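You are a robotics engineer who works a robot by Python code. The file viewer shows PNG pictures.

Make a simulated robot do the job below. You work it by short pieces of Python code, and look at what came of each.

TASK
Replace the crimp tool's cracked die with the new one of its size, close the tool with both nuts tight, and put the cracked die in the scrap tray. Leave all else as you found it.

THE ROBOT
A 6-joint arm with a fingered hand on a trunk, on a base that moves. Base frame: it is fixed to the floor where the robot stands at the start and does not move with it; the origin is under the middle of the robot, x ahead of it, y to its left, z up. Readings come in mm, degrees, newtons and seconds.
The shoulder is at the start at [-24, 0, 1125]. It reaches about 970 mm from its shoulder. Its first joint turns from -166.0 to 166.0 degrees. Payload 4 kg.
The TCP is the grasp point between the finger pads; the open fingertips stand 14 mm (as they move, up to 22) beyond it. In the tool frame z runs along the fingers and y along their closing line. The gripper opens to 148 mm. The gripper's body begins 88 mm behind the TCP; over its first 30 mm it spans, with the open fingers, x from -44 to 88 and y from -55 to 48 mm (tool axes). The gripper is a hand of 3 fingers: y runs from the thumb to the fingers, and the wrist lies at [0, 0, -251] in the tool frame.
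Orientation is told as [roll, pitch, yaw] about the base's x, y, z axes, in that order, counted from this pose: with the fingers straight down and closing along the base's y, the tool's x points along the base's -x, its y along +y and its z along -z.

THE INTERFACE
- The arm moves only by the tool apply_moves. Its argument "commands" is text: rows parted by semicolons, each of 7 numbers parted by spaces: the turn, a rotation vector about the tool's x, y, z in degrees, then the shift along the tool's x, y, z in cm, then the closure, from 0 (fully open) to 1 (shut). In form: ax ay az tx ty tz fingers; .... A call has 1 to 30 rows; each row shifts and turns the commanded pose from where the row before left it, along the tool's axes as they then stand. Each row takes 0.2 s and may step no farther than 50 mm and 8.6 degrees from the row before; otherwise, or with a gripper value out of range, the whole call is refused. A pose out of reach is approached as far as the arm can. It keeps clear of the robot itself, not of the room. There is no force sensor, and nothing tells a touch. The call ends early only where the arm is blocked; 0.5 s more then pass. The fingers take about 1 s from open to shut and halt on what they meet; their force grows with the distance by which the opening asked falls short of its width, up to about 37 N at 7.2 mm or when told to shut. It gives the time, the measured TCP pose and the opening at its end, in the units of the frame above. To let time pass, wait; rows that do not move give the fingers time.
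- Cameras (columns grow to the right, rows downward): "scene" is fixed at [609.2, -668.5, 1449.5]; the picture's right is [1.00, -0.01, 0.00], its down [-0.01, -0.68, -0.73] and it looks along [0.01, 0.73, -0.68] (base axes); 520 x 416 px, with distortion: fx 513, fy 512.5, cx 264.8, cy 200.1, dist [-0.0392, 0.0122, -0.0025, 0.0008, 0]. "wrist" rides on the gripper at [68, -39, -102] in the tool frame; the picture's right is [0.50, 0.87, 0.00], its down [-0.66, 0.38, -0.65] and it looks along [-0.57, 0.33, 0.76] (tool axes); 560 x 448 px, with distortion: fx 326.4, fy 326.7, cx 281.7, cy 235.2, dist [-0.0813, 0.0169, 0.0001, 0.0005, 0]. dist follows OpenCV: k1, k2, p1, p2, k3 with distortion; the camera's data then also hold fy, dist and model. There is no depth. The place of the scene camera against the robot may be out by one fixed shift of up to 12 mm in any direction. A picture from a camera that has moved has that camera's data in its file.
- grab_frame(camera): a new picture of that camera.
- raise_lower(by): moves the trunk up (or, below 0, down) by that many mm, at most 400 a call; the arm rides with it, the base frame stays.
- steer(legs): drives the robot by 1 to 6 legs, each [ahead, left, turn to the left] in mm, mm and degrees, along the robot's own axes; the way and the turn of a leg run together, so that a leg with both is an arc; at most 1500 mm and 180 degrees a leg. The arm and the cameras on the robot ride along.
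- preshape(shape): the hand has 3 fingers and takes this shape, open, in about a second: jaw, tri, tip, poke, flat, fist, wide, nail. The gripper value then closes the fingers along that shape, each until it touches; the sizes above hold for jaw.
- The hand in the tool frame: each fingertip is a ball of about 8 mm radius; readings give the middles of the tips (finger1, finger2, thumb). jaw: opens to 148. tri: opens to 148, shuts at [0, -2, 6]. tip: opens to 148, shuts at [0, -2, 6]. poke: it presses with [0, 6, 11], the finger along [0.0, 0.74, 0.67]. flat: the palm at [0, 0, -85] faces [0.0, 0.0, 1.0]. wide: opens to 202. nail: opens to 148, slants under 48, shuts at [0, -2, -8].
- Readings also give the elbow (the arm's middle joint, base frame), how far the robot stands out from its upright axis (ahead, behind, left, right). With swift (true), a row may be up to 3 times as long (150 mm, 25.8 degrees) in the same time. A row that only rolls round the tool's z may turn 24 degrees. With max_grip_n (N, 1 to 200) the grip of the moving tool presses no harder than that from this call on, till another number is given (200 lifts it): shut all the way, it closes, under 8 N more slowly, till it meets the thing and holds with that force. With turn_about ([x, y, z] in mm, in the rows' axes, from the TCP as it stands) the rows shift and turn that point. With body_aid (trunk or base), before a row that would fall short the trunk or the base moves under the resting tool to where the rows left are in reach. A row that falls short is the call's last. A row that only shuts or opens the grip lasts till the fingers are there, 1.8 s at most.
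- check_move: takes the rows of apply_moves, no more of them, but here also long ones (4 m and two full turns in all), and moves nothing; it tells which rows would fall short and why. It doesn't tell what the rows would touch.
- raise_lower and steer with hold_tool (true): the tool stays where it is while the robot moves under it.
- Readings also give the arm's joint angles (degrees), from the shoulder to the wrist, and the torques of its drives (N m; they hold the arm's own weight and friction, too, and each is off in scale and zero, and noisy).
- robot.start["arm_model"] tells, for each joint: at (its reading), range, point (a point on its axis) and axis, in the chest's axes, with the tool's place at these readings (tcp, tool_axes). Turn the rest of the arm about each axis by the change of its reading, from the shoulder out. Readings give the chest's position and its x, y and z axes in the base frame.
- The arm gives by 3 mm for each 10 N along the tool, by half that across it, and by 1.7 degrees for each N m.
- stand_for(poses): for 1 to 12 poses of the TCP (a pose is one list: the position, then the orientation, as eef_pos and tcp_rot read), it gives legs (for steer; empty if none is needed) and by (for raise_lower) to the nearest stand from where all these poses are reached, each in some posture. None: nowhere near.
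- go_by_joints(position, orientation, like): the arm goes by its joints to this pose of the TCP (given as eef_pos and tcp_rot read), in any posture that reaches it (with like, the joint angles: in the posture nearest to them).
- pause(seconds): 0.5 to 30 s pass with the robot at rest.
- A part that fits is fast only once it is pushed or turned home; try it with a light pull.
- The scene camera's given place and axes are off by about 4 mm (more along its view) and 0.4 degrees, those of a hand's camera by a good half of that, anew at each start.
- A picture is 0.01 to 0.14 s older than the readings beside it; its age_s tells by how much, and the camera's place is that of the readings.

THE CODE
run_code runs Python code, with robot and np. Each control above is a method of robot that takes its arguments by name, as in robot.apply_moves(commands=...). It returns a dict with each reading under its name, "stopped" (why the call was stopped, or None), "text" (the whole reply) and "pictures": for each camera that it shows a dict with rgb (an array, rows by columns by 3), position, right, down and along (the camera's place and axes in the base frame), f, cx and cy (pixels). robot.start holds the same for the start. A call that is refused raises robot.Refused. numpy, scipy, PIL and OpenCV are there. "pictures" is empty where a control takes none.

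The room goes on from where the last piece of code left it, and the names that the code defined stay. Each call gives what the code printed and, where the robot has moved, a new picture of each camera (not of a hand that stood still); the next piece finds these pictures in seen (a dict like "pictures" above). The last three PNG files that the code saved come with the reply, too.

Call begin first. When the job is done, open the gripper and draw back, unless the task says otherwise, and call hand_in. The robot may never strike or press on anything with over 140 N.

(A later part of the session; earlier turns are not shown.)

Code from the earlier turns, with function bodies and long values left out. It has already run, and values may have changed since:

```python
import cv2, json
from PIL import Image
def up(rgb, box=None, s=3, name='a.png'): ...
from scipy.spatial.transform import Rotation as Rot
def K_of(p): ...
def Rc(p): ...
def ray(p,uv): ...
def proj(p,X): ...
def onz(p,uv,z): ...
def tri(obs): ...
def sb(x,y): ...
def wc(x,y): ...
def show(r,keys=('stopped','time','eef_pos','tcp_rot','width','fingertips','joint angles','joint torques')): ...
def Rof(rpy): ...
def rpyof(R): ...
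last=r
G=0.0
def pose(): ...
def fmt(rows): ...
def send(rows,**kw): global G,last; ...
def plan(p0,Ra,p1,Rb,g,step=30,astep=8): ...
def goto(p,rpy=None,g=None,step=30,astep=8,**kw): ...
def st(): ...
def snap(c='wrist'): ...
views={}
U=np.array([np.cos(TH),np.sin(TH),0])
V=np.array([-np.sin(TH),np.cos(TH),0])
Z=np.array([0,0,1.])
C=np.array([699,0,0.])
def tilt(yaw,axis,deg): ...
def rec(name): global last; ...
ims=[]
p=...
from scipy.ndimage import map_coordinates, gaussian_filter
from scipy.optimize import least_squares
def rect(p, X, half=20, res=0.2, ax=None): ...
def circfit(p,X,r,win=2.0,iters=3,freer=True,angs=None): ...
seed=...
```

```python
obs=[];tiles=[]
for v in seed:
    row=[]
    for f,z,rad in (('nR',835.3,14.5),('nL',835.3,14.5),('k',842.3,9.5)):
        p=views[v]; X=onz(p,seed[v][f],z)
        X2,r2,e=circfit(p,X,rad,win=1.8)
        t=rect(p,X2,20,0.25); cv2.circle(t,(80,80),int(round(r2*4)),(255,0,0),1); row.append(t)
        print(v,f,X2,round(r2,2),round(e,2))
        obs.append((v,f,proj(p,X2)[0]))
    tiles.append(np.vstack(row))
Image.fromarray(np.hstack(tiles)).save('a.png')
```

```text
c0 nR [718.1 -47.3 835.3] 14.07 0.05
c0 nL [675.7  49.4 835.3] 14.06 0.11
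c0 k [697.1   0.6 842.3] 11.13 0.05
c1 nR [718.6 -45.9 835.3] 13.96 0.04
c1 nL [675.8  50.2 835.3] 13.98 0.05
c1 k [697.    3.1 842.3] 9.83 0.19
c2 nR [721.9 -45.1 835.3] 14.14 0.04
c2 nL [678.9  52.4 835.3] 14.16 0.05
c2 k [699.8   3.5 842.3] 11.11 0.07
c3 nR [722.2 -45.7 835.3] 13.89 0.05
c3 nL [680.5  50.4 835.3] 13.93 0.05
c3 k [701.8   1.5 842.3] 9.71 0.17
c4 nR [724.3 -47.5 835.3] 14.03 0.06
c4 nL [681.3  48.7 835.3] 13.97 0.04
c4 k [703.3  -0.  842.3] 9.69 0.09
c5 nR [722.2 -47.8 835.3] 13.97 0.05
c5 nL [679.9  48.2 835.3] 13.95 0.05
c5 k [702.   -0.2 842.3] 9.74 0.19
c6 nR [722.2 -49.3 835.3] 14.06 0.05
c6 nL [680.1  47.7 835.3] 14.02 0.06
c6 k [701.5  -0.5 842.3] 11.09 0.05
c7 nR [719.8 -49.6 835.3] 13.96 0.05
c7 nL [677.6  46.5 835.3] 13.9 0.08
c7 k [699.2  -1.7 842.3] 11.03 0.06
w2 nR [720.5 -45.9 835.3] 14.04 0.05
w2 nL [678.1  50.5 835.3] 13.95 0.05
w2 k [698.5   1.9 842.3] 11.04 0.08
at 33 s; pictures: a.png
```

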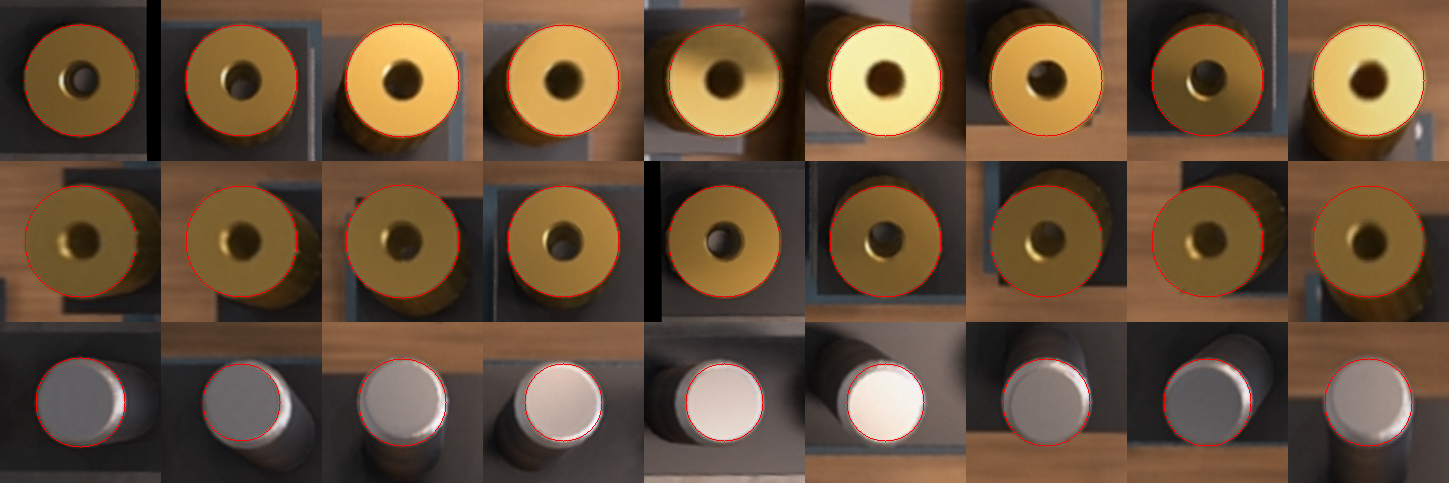

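```python
C=np.array([699.9,1.1,0.])
def T(u,v,z): return C+U*u+V*v+Z*z
def uv_(X): d=np.array(X)-C; return np.array([d@U,d@V,d[2]])
SC={'sFR':(-38,-90.5),'sFL':(-38,90.5),'sBR':(38,-90.5),'sBL':(38,90.5)}
tiles=[]
for v in seed:
    row=[]
    for f,(a,b) in SC.items():
        row.append(rect(views[v],T(a,b,768),12,0.2))
    tiles.append(np.vstack(row))
Image.fromarray(np.hstack(tiles)).save('a.png')
```

```text
at 33 s; pictures: a.png
```

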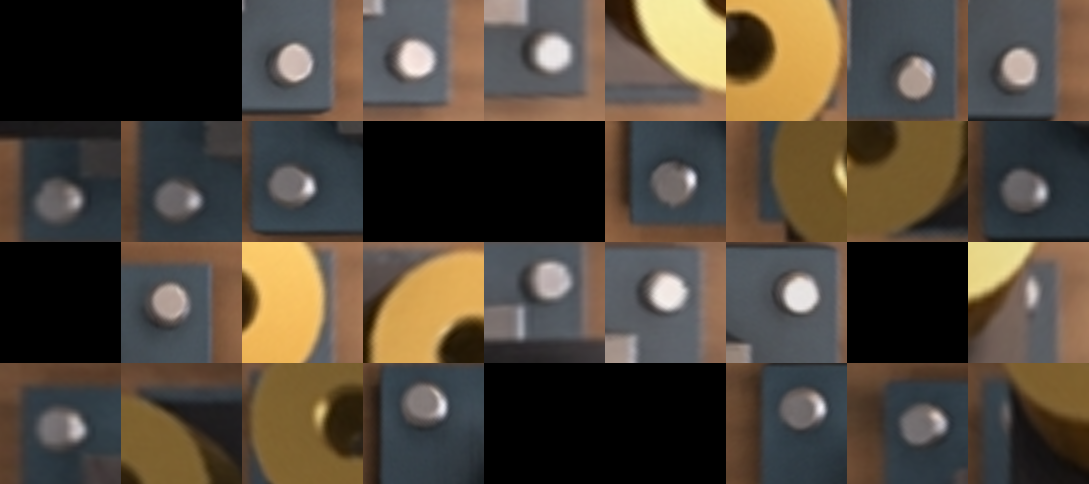

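```python
vn=list(seed)
scr={'sFR':{2:(294,62),3:(414,58),4:(550,51),7:(914,78),8:(1018,68)},
'sFL':{0:(59,200),1:(177,200),2:(291,185),5:(673,183),8:(1023,189)},
'sBR':{1:(169,302),4:(550,280),5:(666,292),6:(799,293)},
'sBL':{0:(61,427),3:(424,404),6:(802,409),7:(923,424)}}
obs=[o for o in obs if o[1] in('nR','nL')]
for j,(f,d) in enumerate(scr.items()):
    for i,(x,y) in d.items():
        X=T(*SC[f],768)+(-V)*((x-i*121)*0.2-12)+(-U)*((y-j*121)*0.2-12)
        obs.append((vn[i],f,proj(views[vn[i]],X)[0]))
# nominal mount
ms=[(views[v]['R'].T@(views[v]['position']-views[v]['tcp']),views[v]['R'].T@Rc(views[v]).T) for v in vn if 'R' in views[v]]
print(np.mean([m[0] for m in ms],0),np.std([m[0] for m in ms],0))
print([Rot.from_matrix(ms[0][1].T@m[1]).as_rotvec(degrees=True).round(2).tolist() for m in ms])
tN=np.array([68.3,-39.3,-102.3]); RN=Rot.from_matrix(np.array([m[1] for m in ms])).mean().as_matrix()
print(RN.T.round(4).tolist())
def toolpose(p):
    R=Rc(p).T@RN.T; t=np.array(p['position'])-R@tN
    if 'tcp' in p: t=(t+p['tcp'])/2
    return t,R
def camat(p,t,R,tm,Rm):
    q=dict(p); Rw=R@Rm; q['position']=t+R@tm; q['right'],q['down'],q['along']=Rw.T; return q
fn=['nR','nL','sFR','sFL','sBR','sBL']
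x0=np.concatenate([np.zeros(6),np.zeros(6*len(vn)),T(0,-52.5,835),T(0,52.5,835),*[T(*SC[f],768) for f in fn[2:]]])
def unpack(x):
    tm=tN+x[:3]; Rm=RN@Rot.from_rotvec(x[3:6],degrees=True).as_matrix(); cams={}
    for i,v in enumerate(vn):
        t,R=toolpose(views[v]); d=x[6+6*i:12+6*i]
        cams[v]=camat(views[v],t+d[:3],Rot.from_rotvec(d[3:],degrees=True).as_matrix()@R,tm,Rm)
    F=dict(zip(fn,x[6+6*len(vn):].reshape(-1,3))); return tm,Rm,cams,F
def res(x):
    tm,Rm,cams,F=unpack(x); r=[x[:3]/2.5,x[3:6]/0.3]
    d=x[6:6+6*len(vn)].reshape(-1,6); r+= [(d[:,:3]/0.6).ravel(),(d[:,3:]/0.2).ravel()]
    for v,f,uv in obs: r.append((proj(cams[v],F[f])[0]-uv)/(0.15 if f[0]=='n' else 0.4))
    return np.concatenate(r)
s=least_squares(res,x0); tM,RM,cams,F=unpack(s.x)
np.set_printoptions(precision=2,suppress=True)
print(s.x[:6],s.cost,len(s.fun)); print(s.x[6:6+6*len(vn)].reshape(-1,6))
cov=np.linalg.inv(s.jac.T@s.jac); print('sd',np.sqrt(np.diag(cov))[:6],np.sqrt(np.diag(cov))[-18:-12])
for f in F: print(f,F[f],uv_(F[f]))
```

```text
[  68.4  -39.1 -102.6] [0.8 0.8 0.9]
[[0.0, 0.0, 0.0], [-0.18, 0.1, -0.16], [-0.05, 0.21, -0.28], [-0.12, 0.09, -0.09], [-0.08, 0.0, -0.4], [0.07, -0.01, -0.06], [-0.1, 0.12, -0.11], [-0.24, 0.14, -0.25]]
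[[0.4998, 0.8661, -0.0001], [-0.6555, 0.3782, -0.6536], [-0.5661, 0.3268, 0.7568]]
[ 0.18 -2.54  0.17 -0.22 -0.01 -0.03] 11.814823094271672 132
[[ 0.11 -0.24  0.13  0.    0.02  0.1 ]
 [ 1.05 -0.12  0.01  0.06  0.04 -0.14]
 [ 0.11 -0.22 -0.83  0.05  0.02 -0.03]
 [-0.04  0.34  0.17 -0.15 -0.02  0.16]
 [-0.56  0.8   0.03  0.05  0.07 -0.3 ]
 [-0.03 -0.07  0.44 -0.11 -0.15  0.02]
 [-0.2  -0.79 -0.06  0.12  0.04  0.16]
 [-0.38  0.02  0.17 -0.01  0.01 -0.01]
 [-0.05  0.28 -0.05 -0.   -0.03  0.06]]
sd [0.93 0.68 2.5  0.17 0.19 0.22] [0.45 0.6  3.12 0.37 0.64 3.12]
nR [721.14 -47.79 835.02] [ -0.34 -53.31 835.02]
nL [678.54  48.96 834.94] [ -0.19  52.41 834.94]
sFR [700.31 -97.86 767.86] [-39.64 -90.68 767.86]
sFL [627.19  67.33 766.89] [-39.72  89.98 766.89]
sBR [772.54 -65.92 768.11] [ 39.34 -90.67 768.11]
sBL [699.9   99.11 767.17] [ 39.63  89.64 767.17]
at 33 s; pictures: none, as the robot has not moved
```

```python
def cal(p):
    t,R=toolpose(p); q=camat(p,t,R,tM,RM); q['t']=t; q['Rt']=R; return q
def grip(g,**kw): return send([[0,0,0,0,0,0,g]],**kw)
goto(T(-20,0,920),[0,0,-6])
ims=[]
for shp in ('jaw','tri','tip','nail'):
    last=robot.preshape(shape=shp); print(shp)
    for g in (0.3,0.5,0.6,0.7,0.8,0.9,1.0):
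        grip(g); print(g,last['width'],last['fingertips'])
        if g==0.8: ims.append(snap()['rgb'])
    grip(0)
Image.fromarray(np.vstack([np.hstack(ims[:2]),np.hstack(ims[2:4])])).save('a.png')
```

```text
jaw
0.3 100.9 [[50.5, 28.8, 5.6], [-51.1, 29.1, 5.9], [-0.6, -59.9, 6.2]]
0.5 61.9 [[30.9, 17.3, 5.2], [-31.1, 18.4, 5.2], [0.7, -38.7, 5.4]]
0.6 59.8 [[31.9, 18.1, 6.2], [-31.1, 17.7, 5.7], [0.1, -37.0, 4.5]]
0.7 42.4 [[25.4, 13.6, 5.4], [-24.8, 15.0, 5.9], [0.0, -30.0, 5.7]]
0.8 29.4 [[18.8, 10.5, 4.7], [-18.2, 10.8, 5.7], [0.1, -22.1, 6.6]]
0.9 13.5 [[12.1, 7.2, 5.6], [-11.7, 7.3, 4.8], [0.3, -15.8, 5.7]]
1.0 0.0 [[5.3, 1.9, 6.5], [-6.3, 2.0, 5.4], [0.8, -5.7, 6.1]]
tri
0.3 99.9 [[52.3, 31.0, 5.9], [-51.5, 30.4, 4.9], [-0.1, -60.0, 6.1]]
0.5 73.8 [[38.8, 22.4, 5.5], [-40.1, 22.0, 5.8], [-0.1, -45.5, 5.9]]
0.6 58.8 [[32.2, 18.7, 5.1], [-31.9, 17.6, 5.7], [-0.2, -37.1, 6.4]]
0.7 42.6 [[25.3, 13.2, 5.9], [-23.8, 14.4, 6.0], [0.1, -28.7, 5.4]]
0.8 29.5 [[18.8, 10.5, 6.0], [-18.8, 10.9, 5.9], [0.1, -22.2, 5.5]]
0.9 13.1 [[11.4, 5.3, 4.9], [-11.5, 6.1, 5.3], [-0.4, -14.1, 5.6]]
1.0 0.0 [[5.5, 3.4, 5.9], [-4.4, 2.7, 6.5], [-0.2, -5.1, 5.9]]
tip
0.3 101.5 [[52.5, 29.9, 5.3], [-51.5, 28.3, 6.3], [-0.1, -60.0, 5.9]]
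0.5 71.6 [[37.6, 21.7, 5.7], [-37.9, 22.7, 6.3], [0.1, -43.9, 5.8]]
0.6 56.5 [[30.8, 17.8, 6.0], [-31.3, 18.0, 5.9], [-0.5, -36.7, 6.4]]
0.7 44.1 [[25.0, 13.5, 6.6], [-25.1, 14.0, 6.0], [0.7, -29.6, 6.3]]
0.8 27.9 [[16.2, 9.4, 5.3], [-18.0, 9.7, 4.5], [0.3, -20.8, 6.1]]
0.9 15.6 [[11.0, 6.6, 4.1], [-9.5, 5.3, 3.9], [0.2, -13.1, 5.3]]
1.0 0.3 [[5.5, 3.4, 6.2], [-5.2, 2.8, 6.4], [-0.6, -6.6, 6.0]]
nail
0.3 101.8 [[51.2, 29.7, 5.6], [-51.3, 29.8, 6.2], [0.0, -58.7, 6.1]]
0.5 72.6 [[39.1, 21.7, 6.0], [-37.7, 22.1, 6.7], [-0.1, -44.6, 5.9]]
0.6 58.2 [[29.0, 17.1, -2.2], [-27.6, 16.0, -2.4], [-0.1, -35.2, -1.1]]
0.7 41.3 [[22.5, 13.0, -9.3], [-23.3, 13.1, -10.2], [0.3, -29.6, -7.7]]
0.8 28.2 [[18.5, 11.1, -8.5], [-18.0, 9.8, -8.6], [-0.8, -21.6, -8.7]]
0.9 14.7 [[13.0, 7.0, -8.1], [-12.9, 8.3, -8.1], [0.3, -15.1, -8.0]]
1.0 0.1 [[5.2, 4.5, -7.6], [-5.4, 3.1, -8.0], [-0.7, -6.0, -8.8]]
at 78 s; pictures: scene, wrist, a.png
```

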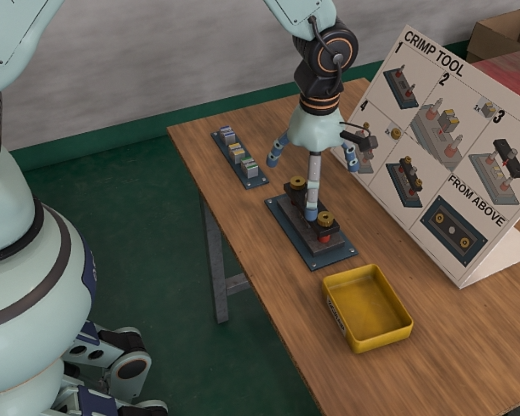

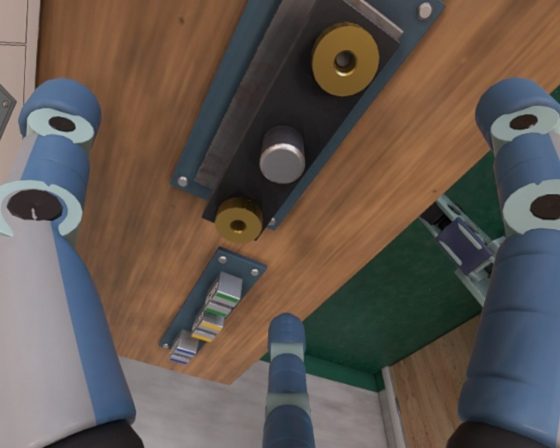

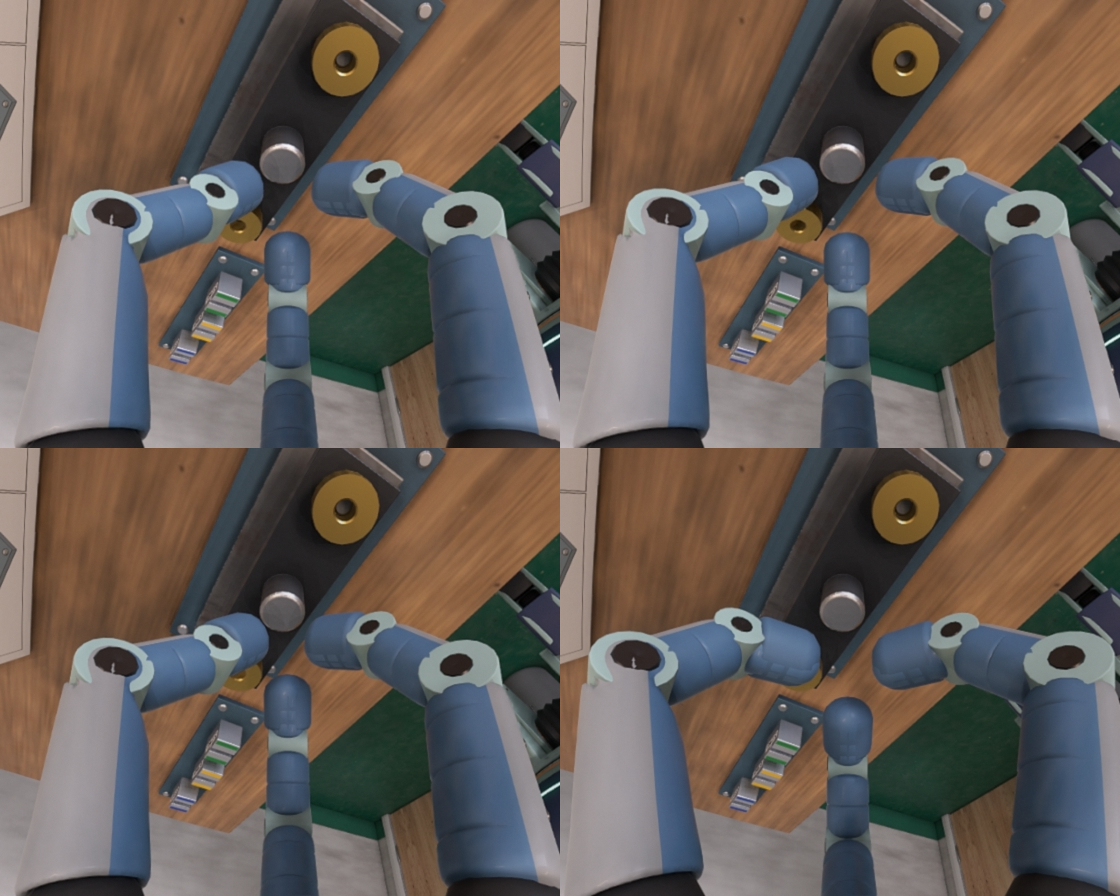

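```python
print(last['text'])
def roll(deg,dz=0,g=None,step=20,**kw):
    # deg>0: counter-clockwise seen from above; dz>0: up (mm)
    n=int(max(1,np.ceil(abs(deg)/(step if dz==0 else min(step,8)))))
    return send([[0,0,-deg/n,0,0,-dz/10/n,G if g is None else g]]*n,**kw)
last=robot.preshape(shape='tri')
p0,Ra=pose(); goto(p0+Z*40)
roll(-last['tcp_rot'][2]*0+90); st()
roll(60); st()
goto(T(-20,0,920),[0,0,-90]); st()
grip(0.8)
s1=snap('scene'); 
last=robot.preshape(shape='jaw'); grip(0.8); s2=snap('scene')
last=robot.preshape(shape='tip'); grip(0.8); s3=snap('scene')
c=proj(s1,pose()[0])[0].astype(int)
up(np.hstack([s['rgb'][c[1]-90:c[1]+30,c[0]-50:c[0]+50] for s in (s1,s2,s3)]),None,5,'a.png')
```

```text
time: 78.2
eef_pos: [698.7, -3.0, 883.0]
tcp_rot: [-0.1, -1.5, 114.2]
width: 147.9
shape: nail
fingertips: [[71.3, 41.4, 5.5], [-70.9, 40.4, 6.1], [0.0, -82.3, 5.6]]
joint angles: [4.5, 30.0, 0.0, 108.3, 3.7, 34.2, 172.2]
joint torques: [0.0, -17.48, -0.03, -4.9, 0.01, -0.07, -0.08]
elbow: [486.5, -79.2, 1396.6]
joints allow a turn about the tool's z of: [0.0, -340.0]
trunk travel left (down, up): [-275.0, 42.0]
robot x, y, heading: [265.7, -157.5, 23.6]
stands out: [551.0, 278.0, 346.0, 260.0]
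chest position: [216.6, -177.8, 1130.0]
chest axes: [[0.9078, 0.398, -0.1322], [-0.4015, 0.9159, 0.0], [0.1211, 0.0531, 0.9912]]
t 81.4 pos [698.4, -2.2, 923.1] rot [-1.4, -0.1, -155.9] w 147.7 J [4.5, 25.7, 0.0, 107.6, 3.3, 39.4, 82.6] T [0.44, -17.12, 0.08, -5.27, 0.06, 0.04, -0.1] tips [[71.3, 41.4, 5.5], [-70.9, 40.4, 6.1], [0.0, -82.3, 5.6]] None
t 82.4 pos [698.3, -2.2, 923.1] rot [-0.7, 1.1, -95.8] w 147.7 J [4.4, 25.6, 0.0, 107.7, 3.0, 39.3, 22.8] T [0.29, -16.05, -0.2, -5.44, 0.08, 0.01, -0.04] tips [[71.3, 41.4, 5.5], [-70.9, 40.4, 6.1], [0.0, -82.3, 5.6]] None
t 83.0 pos [682.0, -7.5, 919.4] rot [0.1, 0.3, -90.5] w 147.7 J [3.7, 24.0, 0.0, 111.7, 1.2, 36.5, 19.6] T [0.04, -15.96, -0.03, -5.15, 0.02, 0.03, -0.06] tips [[71.3, 41.4, 5.5], [-70.9, 40.4, 6.1], [0.0, -82.3, 5.6]] None
at 93 s; pictures: scene, wrist, a.png
```

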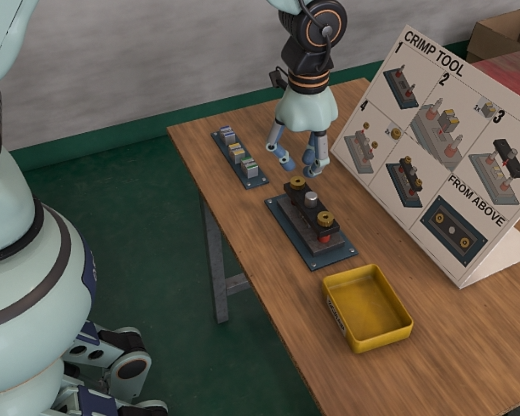

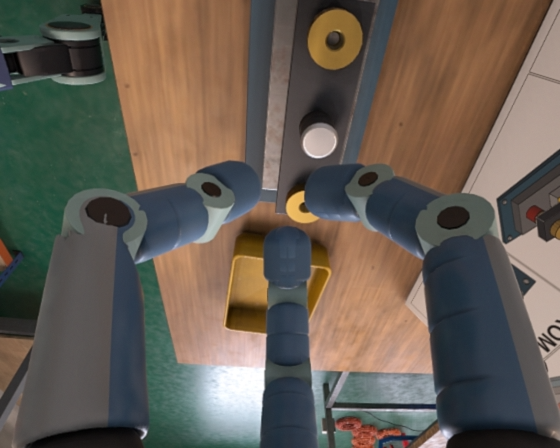

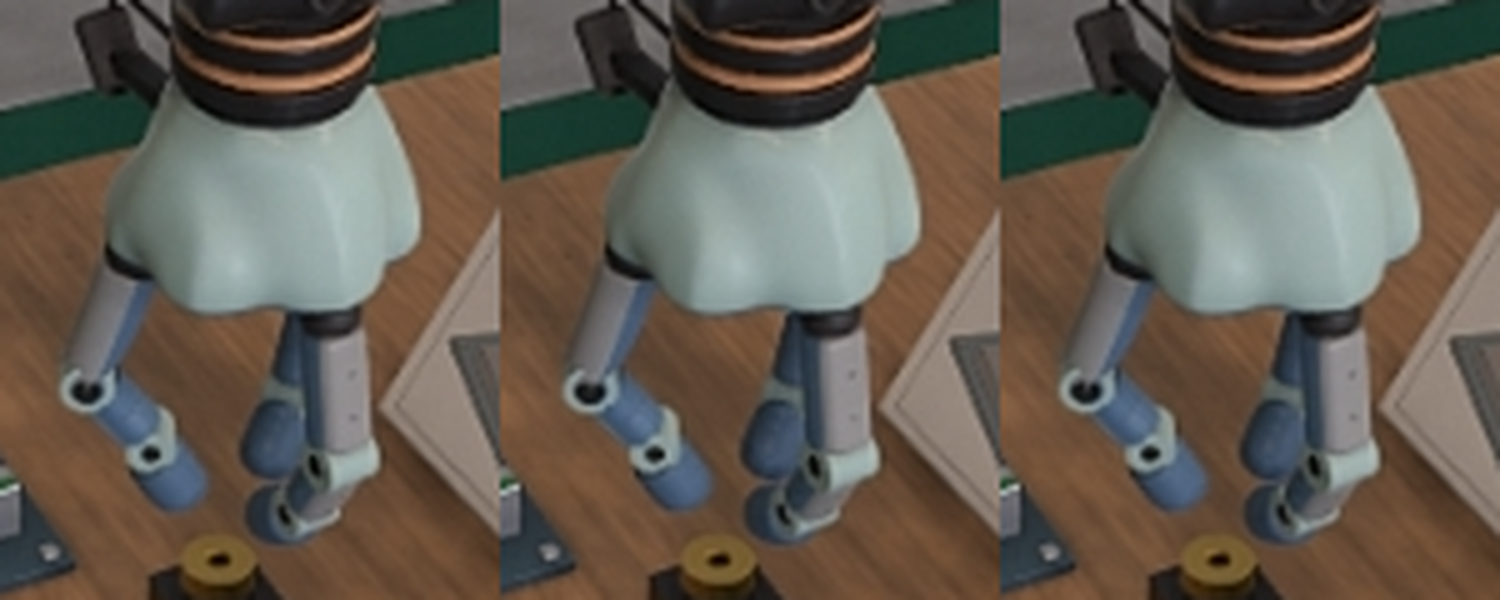

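```python
last=robot.preshape(shape='tri'); G=0
goto(T(-90,0,920),[0,0,-6]); 
goto(T(-60,0,840),tilt(-6,V,-35)); goto(T(-60,0,830),tilt(-6,V,-35)); st()
p=rec('side1'); 
up(p['rgb'][::-1,::-1].copy(),(80,120,480,340),3.5,'a.png')
goto(T(-60,0,830),tilt(-6,V,-25)); p=rec('side2'); 
goto(T(-60,0,870),tilt(-6,V,-25)); p=rec('side3'); st()
```

```text
t 97.7 pos [631.0, -30.1, 884.0] rot [7.6, -13.5, -6.6] w 147.7 J [4.8, 19.0, 0.0, 135.5, 33.7, 3.0, -98.8] T [-0.26, -13.15, 0.05, -3.32, 0.03, -0.35, -0.08] tips [[71.5, 39.0, 5.5], [-71.1, 42.1, 6.2], [0.4, -82.1, 6.0]] None
t 98.6 pos [632.1, -29.8, 882.1] rot [7.8, -13.8, -7.2] w 147.7 J [4.7, 19.4, 0.0, 135.5, 39.7, 2.4, -104.2] T [-0.07, -13.47, -0.05, -3.36, -0.08, -0.25, -0.05] tips [[71.5, 39.0, 5.5], [-71.1, 42.1, 6.2], [0.4, -82.1, 6.0]] None
at 99 s; pictures: scene, wrist, a.png
```

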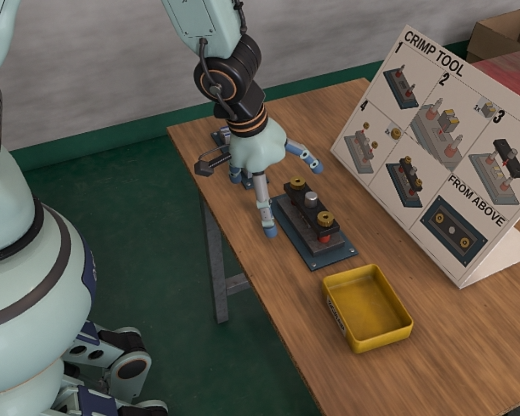

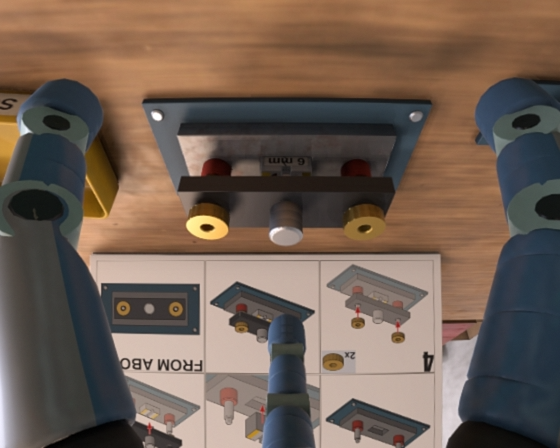

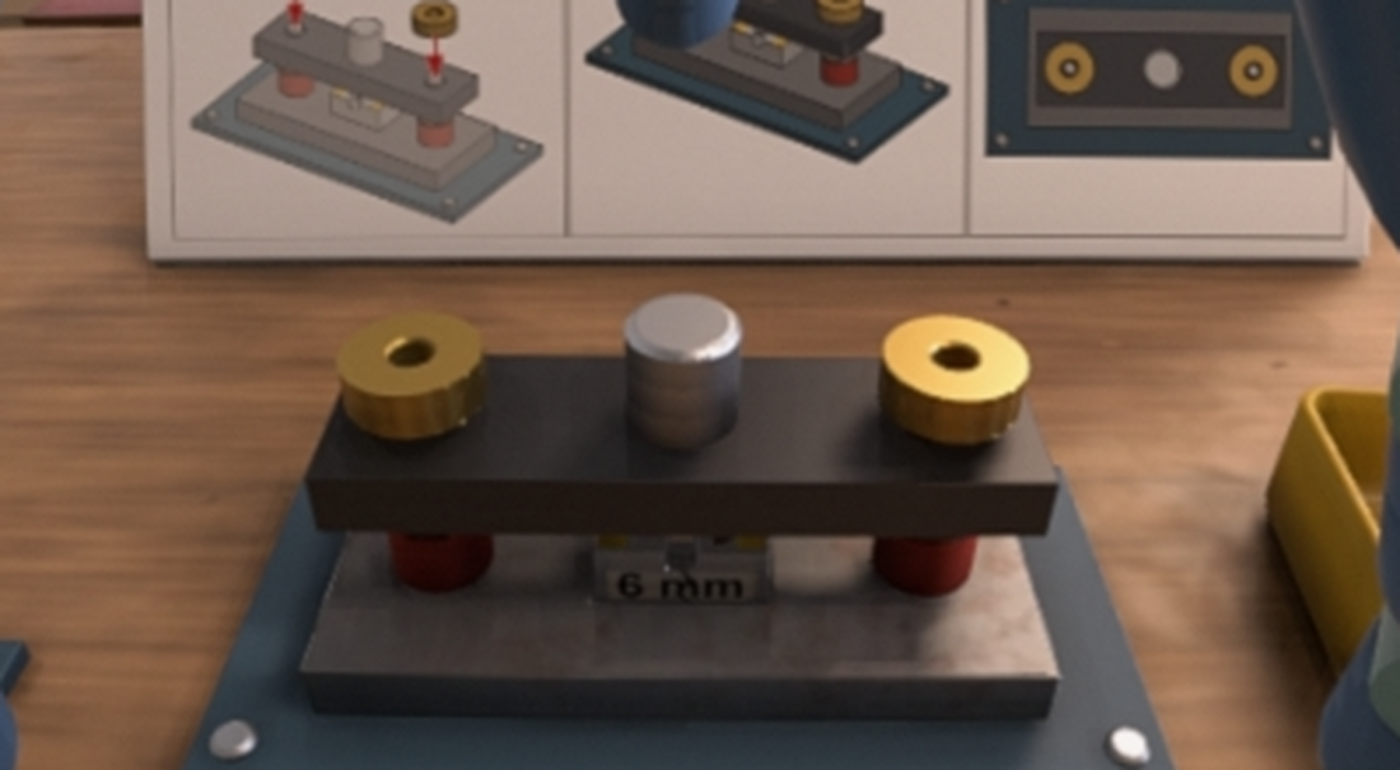

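```python
print(last['text'])
def pnp(p,ob,prior=(0.6,0.2)):
    # refine the tool pose of picture p from marks ob=[(X,uv,sigma)]
    t,R=toolpose(p)
    def mk(d): 
        R2=Rot.from_rotvec(d[3:],degrees=True).as_matrix()@R
        q=camat(p,t+d[:3],R2,tM,RM); q['t']=t+d[:3]; q['Rt']=R2; return q
    def f(d):
        q=mk(d); return np.concatenate([d[:3]/prior[0],d[3:]/prior[1]]+[(proj(q,X)[0]-uv)/sg for X,uv,sg in ob])
    s=least_squares(f,np.zeros(6)); return mk(s.x),s.x,s.cost
p=cal(views['side1'])
def a_(x,y): return (559-(80+(x+.5)/3.5-.5),447-(120+(y+.5)/3.5-.5))
ob=[]
for f in('nR','nL'):
    X,r_,e=circfit(p,F[f],14); print(X,r_,e); ob.append((F[f],proj(p,X)[0],0.15))
ob+=[(F['sFL'],np.array(a_(233,738)),0.4),(F['sFR'],np.array(a_(1130,745)),0.4)]
p,d,c=pnp(views['side1'],ob); print(d,c); cams['side1']=p
def onplane(p,uv,X0,n):
    o,d=ray(p,uv); return o+d*((np.array(X0)-o)@n)/(d@n)
# bar corners by triangulation with top views
w2=cams['w2']; c6=cams['c6']
for nm,o in {'bar top FL':[(p,a_(306,477)),(w2,(392,196.5)),(cams['c2'],(423,115))],'bar top FR':[(p,a_(1058,483)),(w2,(172.5,197)),(cams['c2'],(149,116))]}.items():
    X,e=tri(o); print(nm,uv_(X),e)
up(rect(p,T(-19,0,805),(80,45),0.125,(-V,-Z)),None,1,'a.png')
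up(rect(cams['c0'],T(0,0,820),(80,30),0.125),None,1,'b.png')
up(rect(cams['c4'],T(0,0,820),(80,30),0.125),None,1,'c.png')
```

```text
time: 98.6
eef_pos: [632.1, -29.8, 882.1]
tcp_rot: [7.8, -13.8, -7.2]
width: 147.7
shape: tri
fingertips: [[71.5, 39.0, 5.5], [-71.1, 42.1, 6.2], [0.4, -82.1, 6.0]]
joint angles: [4.7, 19.4, 0.0, 135.5, 39.7, 2.4, -104.2]
joint torques: [-0.07, -13.47, -0.05, -3.36, -0.08, -0.25, -0.05]
elbow: [437.0, -96.1, 1442.0]
out of reach, approached as far as the arm can: row 1 (row 1: the arm can't take that pose from this posture; short by 9.0 mm and 4.0 degrees)
joints allow a turn about the tool's z of: [310.0, -90.0]
trunk travel left (down, up): [-275.0, 42.0]
robot x, y, heading: [265.7, -157.5, 23.6]
stands out: [478.0, 278.0, 346.0, 260.0]
chest position: [216.7, -177.8, 1130.0]
chest axes: [[0.9078, 0.3979, -0.1323], [-0.4015, 0.9159, 0.0], [0.1211, 0.0531, 0.9912]]
[720.   -47.36 835.02] 14.025908717157847 0.07953968299929551
[677.48  48.49 834.94] 13.913706344655534 0.132735621031655
[-0.09 -0.7   0.81  0.14 -0.03  0.04] 3.4263733950996955
bar top FL [-22.07  68.83 821.63] [0.2, 0.1, 0.1]
bar top FR [-20.8  -70.41 820.56] [0.4, 0.2, 0.2]
at 99 s; pictures: a.png, b.png, c.png
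```

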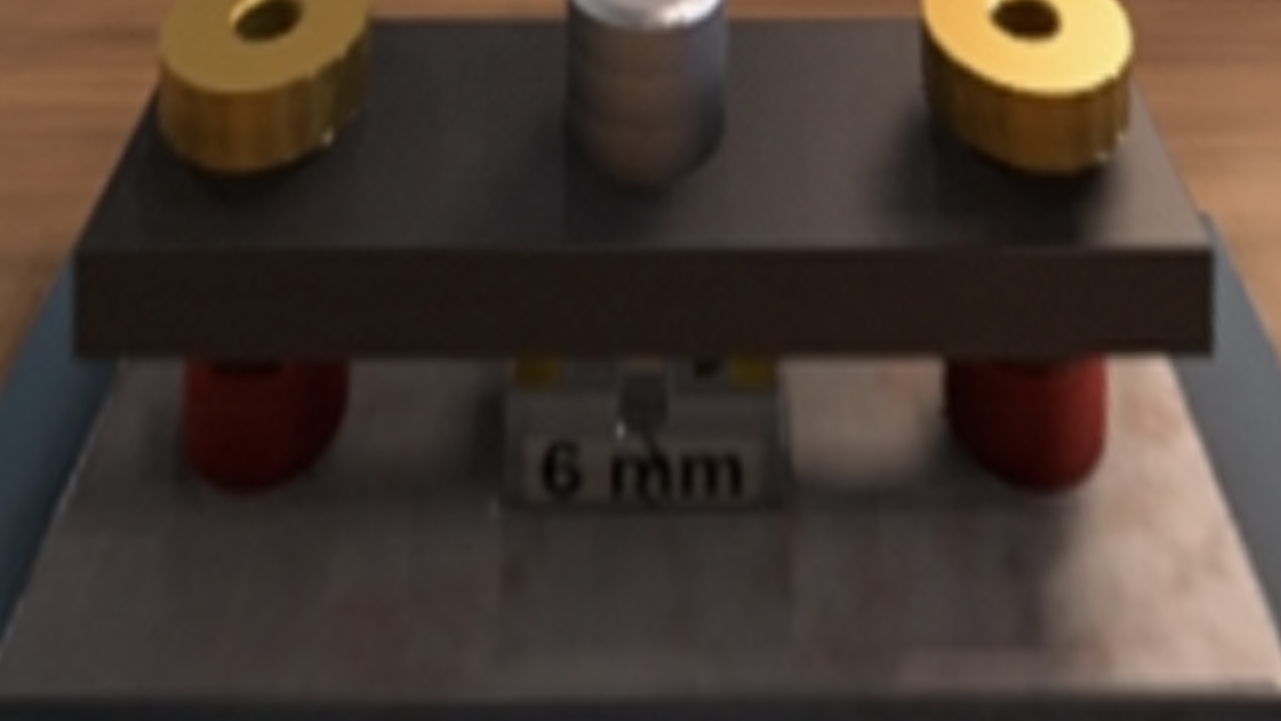

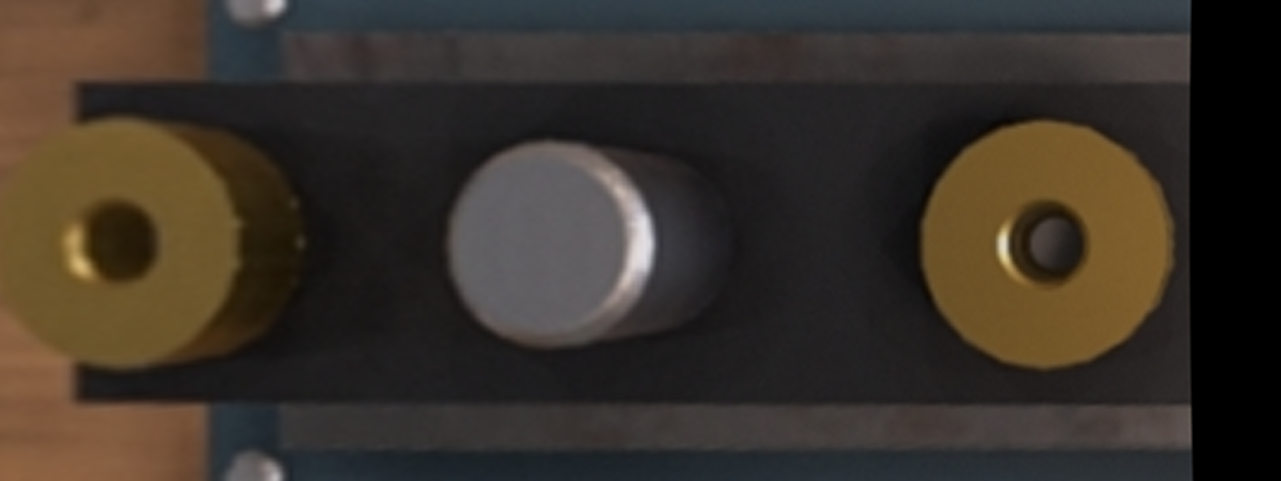

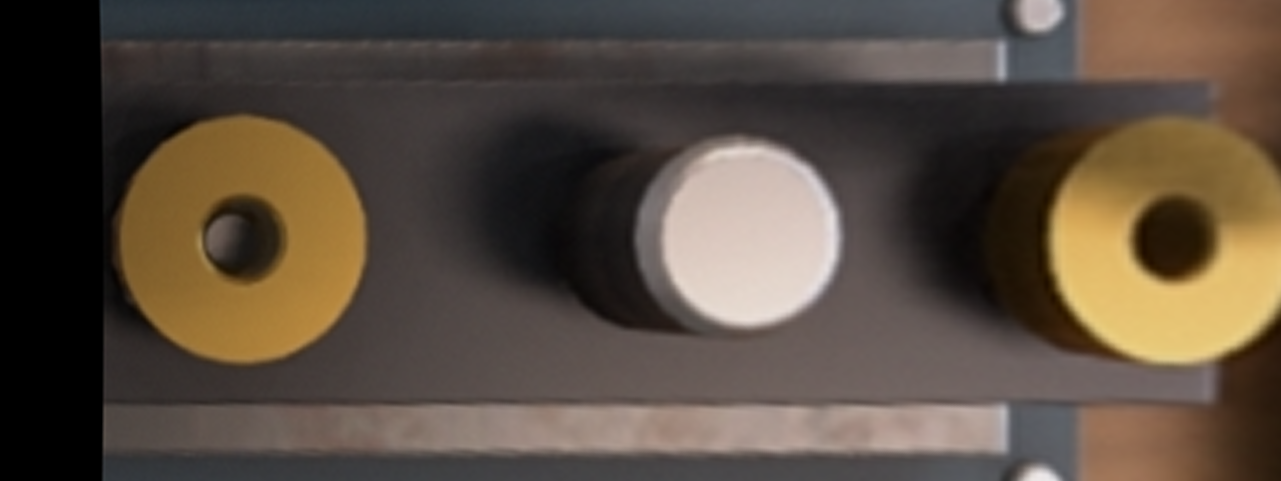

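```python
STD=('time','eef_pos','tcp_rot','width','shape','fingertips','joint angles','joint torques','elbow','joints allow','trunk travel','robot x','stands out','chest ')
cp,cR=pose(); resid=[]
class Short(Exception): pass
def send(rows,free=False,**kw):
    global last,G,cp,cR
    for i in range(0,len(rows),30):
        ch=rows[i:i+30]
        last=robot.apply_moves(commands=fmt(ch),**kw); G=ch[-1][6]
        for w in ch:
            cp=cp+cR@np.array(w[3:6])*10; cR=cR@Rot.from_rotvec(w[:3],degrees=True).as_matrix()
        ex=[l for l in last['text'].split('\n') if not l.startswith(STD)]
        if ex: print('NOTE',ex)
        if last['stopped'] or any('out of reach' in l for l in ex):
            cp,cR=pose(); resid.clear(); raise Short(str(last['stopped']))
    if free: resid.append(dev())
    return last
def dev():
    p,R=pose(); return np.concatenate([p-cp,Rot.from_matrix(R@cR.T).as_rotvec(degrees=True)])
def resync():
    global cp,cR
    m=np.mean(resid,0); print('resync',len(resid),m,'sd',np.std(resid,0)); 
    cp=cp+m[:3]; cR=Rot.from_rotvec(m[3:],degrees=True).as_matrix()@cR; resid.clear()
def move(p,g=None,step=25,**kw):
    d=cR.T@(np.array(p,float)-cp); n=int(max(1,np.ceil(np.linalg.norm(d)/step)))
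    return send([[0,0,0,*(d/n/10),G if g is None else g]]*n,**kw)
def shift(u=0,v=0,z=0,**kw): return move(cp+U*u+V*v+Z*z,**kw)
def orient(rpy,**kw):
    Rb=Rof(rpy) if np.ndim(rpy)==1 else rpy
    rv=Rot.from_matrix(cR.T@Rb).as_rotvec(degrees=True); n=int(max(1,np.ceil(np.linalg.norm(rv)/7)))
    return send([[*(rv/n),0,0,0,G]]*n,**kw)
def yawnow():
    y=rpyof(cR)[2]; return y-360 if y>109 else y
def toyaw(y,**kw): return roll(y-yawnow(),**kw)
def level(**kw): return orient([0,0,yawnow()],**kw)
def tipc():
    t=np.array(last['fingertips']); A=2*(t[1:,:2]-t[0,:2]); b=(t[1:,:2]**2).sum(1)-(t[0,:2]**2).sum()
    c=np.linalg.solve(A,b); return np.array([*c,np.linalg.norm(t[0,:2]-c),t[:,2].mean()])
def st(tag=''):
    T_=last['joint torques']
    print(tag,'t%.0f'%last['time'],'cmd',uv_(cp),'yaw%.1f'%yawnow(),'dev',dev(),'w',last['width'],'tipc',tipc(),'J7',last['joint angles'][6],'T',[T_[i] for i in(0,1,3,4,5,6)])
shift(z=25); move(T(-30,0,915)); orient([0,0,-6]); 
move(T(0,-53,890),free=True)
for y in (-40,-96,-150,-216.15): toyaw(y,free=True); st()
for d in (-5,-5,-5,-5): shift(z=d,free=True); st()
resync()
```

```text
t103 cmd [  0. -53. 890.] yaw-40.0 dev [-1.13 -1.03 -0.5  -0.13 -0.15 -0.3 ] w 147.7 tipc [-0.68 -0.04 82.06  5.9 ] J7 -36.9 T [0.21, -16.98, -5.17, -0.02, -0.01, -0.09]
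 t104 cmd [  0. -53. 890.] yaw-96.0 dev [-0.23 -0.33 -0.4  -0.13 -0.29  0.  ] w 147.7 tipc [-0.68 -0.04 82.06  5.9 ] J7 18.6 T [0.56, -16.83, -5.6, 0.05, -0.01, -0.08]
 t105 cmd [  0. -53. 890.] yaw-150.0 dev [-1.83 -0.73  0.1  -0.36  0.02 -0.2 ] w 147.7 tipc [-0.68 -0.04 82.06  5.9 ] J7 73.0 T [-0.03, -17.91, -4.76, -0.05, -0.17, -0.1]
 t106 cmd [  0. -53. 890.] yaw-216.2 dev [-0.83 -0.63  0.2  -0.04 -0.22 -0.25] w 147.7 tipc [-0.68 -0.04 82.06  5.9 ] J7 138.9 T [0.57, -16.99, -5.41, -0.07, -0.07, -0.1]
 t107 cmd [  0. -53. 885.] yaw-216.2 dev [-1.13 -0.03  0.6  -0.04 -0.22 -0.05] w 147.7 tipc [-0.68 -0.04 82.06  5.9 ] J7 138.7 T [0.3, -17.77, -4.71, 0.0, -0.17, -0.11]
 t108 cmd [  0. -53. 880.] yaw-216.2 dev [-1.13 -0.23 -0.4  -0.04 -0.22 -0.05] w 147.7 tipc [-0.68 -0.04 82.06  5.9 ] J7 138.6 T [0.34, -17.7, -4.82, -0.01, -0.16, -0.09]
 t108 cmd [  0. -53. 875.] yaw-216.2 dev [-0.43  0.47  1.2  -0.04 -0.22 -0.05] w 147.7 tipc [-0.68 -0.04 82.06  5.9 ] J7 138.6 T [0.27, -17.31, -5.29, 0.03, -0.17, -0.1]
 t109 cmd [  0. -53. 870.] yaw-216.2 dev [-0.33  0.27  0.9   0.02 -0.14 -0.05] w 147.7 tipc [-0.68 -0.04 82.06  5.9 ] J7 138.6 T [0.13, -18.19, -5.19, -0.01, -0.17, -0.08]
resync 9 [-0.87 -0.41  0.23 -0.1  -0.17 -0.11] sd [0.47 0.6  0.57 0.11 0.09 0.11]
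at 109 s; pictures: scene, wrist
```

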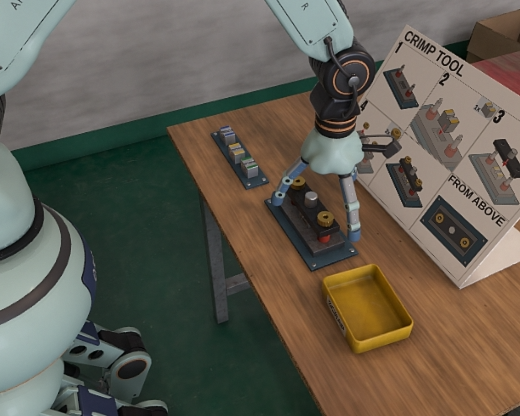

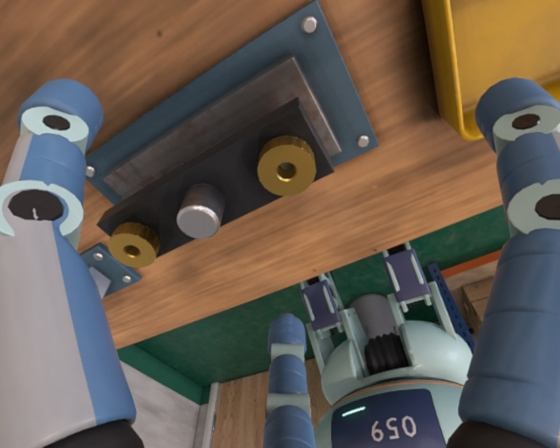

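```python
level(); grip(0.93)
move([*F['nR'][:2],856]); st()
for i in range(11):
    shift(z=-1); st()
    if last['joint torques'][1]>-13.5: break
p=rec('touch'); shift(z=12)
```

```text
t112 cmd [ -0.34 -53.31 856.  ] yaw-216.3 dev [ 0.56 -0.51  1.   -0.04 -0.22  0.06] w 9.9 tipc [-0.04  0.43 12.74  5.77] J7 138.5 T [0.14, -18.42, -4.57, -0.03, -0.17, -0.07]
 t113 cmd [ -0.34 -53.31 855.  ] yaw-216.3 dev [ 0.86 -0.41  1.7  -0.04 -0.22  0.06] w 9.9 tipc [-0.04  0.43 12.74  5.77] J7 138.5 T [0.33, -17.95, -4.85, 0.02, -0.12, -0.07]
 t113 cmd [ -0.34 -53.31 854.  ] yaw-216.3 dev [-0.14  0.09  0.6  -0.04 -0.22  0.06] w 9.9 tipc [-0.04  0.43 12.74  5.77] J7 138.5 T [0.21, -17.84, -4.63, -0.02, -0.17, -0.08]
 t114 cmd [ -0.34 -53.31 853.  ] yaw-216.3 dev [ 0.06  1.49  0.4  -0.04 -0.22  0.06] w 9.9 tipc [-0.04  0.43 12.74  5.77] J7 138.6 T [0.14, -18.14, -4.94, -0.09, -0.13, -0.04]
 t114 cmd [ -0.34 -53.31 852.  ] yaw-216.3 dev [-1.24  0.39 -0.3  -0.04 -0.22  0.06] w 9.9 tipc [-0.04  0.43 12.74  5.77] J7 138.6 T [0.21, -18.06, -4.91, 0.01, -0.13, -0.09]
 t115 cmd [ -0.34 -53.31 851.  ] yaw-216.3 dev [ 1.16 -1.21  0.8  -0.04 -0.22  0.06] w 9.9 tipc [-0.04  0.43 12.74  5.77] J7 138.4 T [0.27, -18.01, -4.67, -0.05, -0.14, -0.05]
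 t115 cmd [ -0.34 -53.31 850.  ] yaw-216.3 dev [-0.54 -0.31  0.5  -0.04 -0.22  0.06] w 9.9 tipc [-0.04  0.43 12.74  5.77] J7 138.4 T [0.32, -18.04, -4.97, -0.01, -0.16, -0.05]
 t116 cmd [ -0.34 -53.31 849.  ] yaw-216.3 dev [ 0.46 -0.71 -0.4  -0.04 -0.22  0.06] w 9.9 tipc [-0.04  0.43 12.74  5.77] J7 138.4 T [0.13, -18.18, -4.9, -0.02, -0.14, -0.08]
 t116 cmd [ -0.34 -53.31 848.  ] yaw-216.3 dev [ 0.36 -0.71  0.4  -0.04 -0.22  0.06] w 10.0 tipc [-0.04  0.43 12.74  5.77] J7 138.4 T [0.17, -17.2, -4.74, 0.04, -0.1, -0.13]
 t117 cmd [ -0.34 -53.31 847.  ] yaw-216.3 dev [ 0.26 -0.71  1.2  -0.04 -0.22  0.06] w 10.1 tipc [ 0.25  0.24 12.55  5.57] J7 138.4 T [0.2, -16.41, -4.14, -0.08, -0.18, -0.01]
 t117 cmd [ -0.34 -53.31 846.  ] yaw-216.3 dev [ 0.26 -0.71  2.2  -0.04 -0.22  0.06] w 10.0 tipc [ 0.25  0.24 12.55  5.57] J7 138.5 T [0.12, -14.88, -3.48, -0.11, -0.26, -0.04]
 t118 cmd [ -0.34 -53.31 845.  ] yaw-216.3 dev [ 0.26 -0.81  3.2  -0.04 -0.22  0.06] w 9.8 tipc [ 0.11 -0.06 12.25  5.87] J7 138.5 T [0.32, -13.75, -3.21, 0.06, -0.38, -0.12]
at 118 s; pictures: scene, wrist
```

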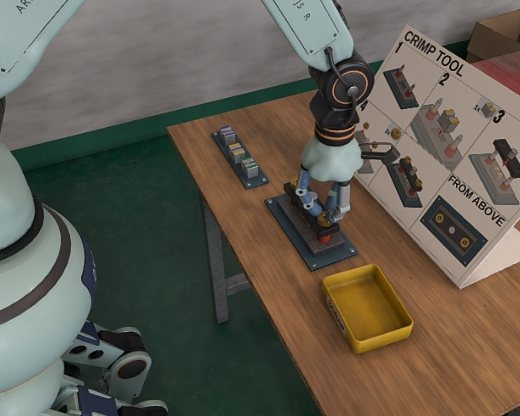

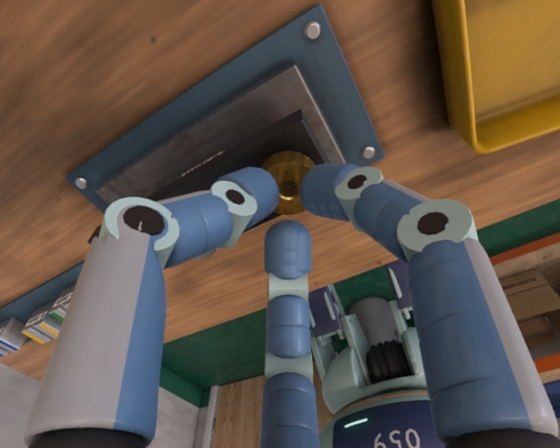

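```python
grip(0.73); move([*F['nR'][:2],846]); st(); move([*F['nR'][:2],836.5],step=5); st()
pa=rec('pre')
grip(1.0); st('grip'); pb=rec('g')
for i in range(4):
    roll(6); st()
pc=rec('g2')
up(np.hstack([q['rgb'][120:330,170:410] for q in (pa,pb,pc)]),None,2.2,'a.png')
```

```text
t120 cmd [ -0.34 -53.31 846.  ] yaw-216.3 dev [ 1.36  1.19 -0.4  -0.04 -0.22  0.06] w 38.6 tipc [-0.01 -0.02 27.88  6.43] J7 138.5 T [0.14, -18.76, -4.34, -0.01, -0.15, -0.09]
 t120 cmd [ -0.34 -53.31 836.5 ] yaw-216.3 dev [-0.44  1.59  0.5  -0.04 -0.22  0.06] w 38.6 tipc [-0.01 -0.02 27.88  6.43] J7 138.4 T [0.14, -18.74, -4.57, 0.0, -0.17, -0.08]
grip t122 cmd [ -0.34 -53.31 836.5 ] yaw-216.3 dev [ 0.86  0.09 -0.8  -0.04 -0.22  0.16] w 22.2 tipc [-0.43  1.33 18.04  4.97] J7 138.2 T [1.95, -18.53, -4.4, -0.44, 0.44, -0.01]
 t123 cmd [ -0.34 -53.31 836.5 ] yaw-210.3 dev [ 1.26 -0.01 -0.7   0.04 -0.14 -0.04] w 22.4 tipc [-0.94  1.15 17.89  5.  ] J7 132.4 T [-0.44, -20.84, -4.18, -0.09, 0.49, -0.12]
 t124 cmd [ -0.34 -53.31 836.5 ] yaw-204.3 dev [ 1.06  0.99 -0.9   0.01 -0.22 -0.14] w 22.4 tipc [-1.42  1.61 18.38  5.13] J7 126.3 T [0.55, -19.89, -3.54, -0.12, 0.94, -0.29]
 t124 cmd [ -0.34 -53.31 836.5 ] yaw-198.3 dev [ 1.16  1.29 -0.9   0.09 -0.03 -0.44] w 22.3 tipc [-1.48  1.57 18.34  5.1 ] J7 120.5 T [0.05, -20.18, -4.22, -0.21, 0.71, -0.36]
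 t125 cmd [ -0.34 -53.31 836.5 ] yaw-192.3 dev [-0.24  0.29 -0.7   0.24  0.15 -0.34] w 22.2 tipc [ 0.76  1.27 17.98  5.03] J7 114.3 T [2.79, -21.48, -6.52, -0.66, -0.62, -0.17]
at 125 s; pictures: scene, wrist, a.png
```

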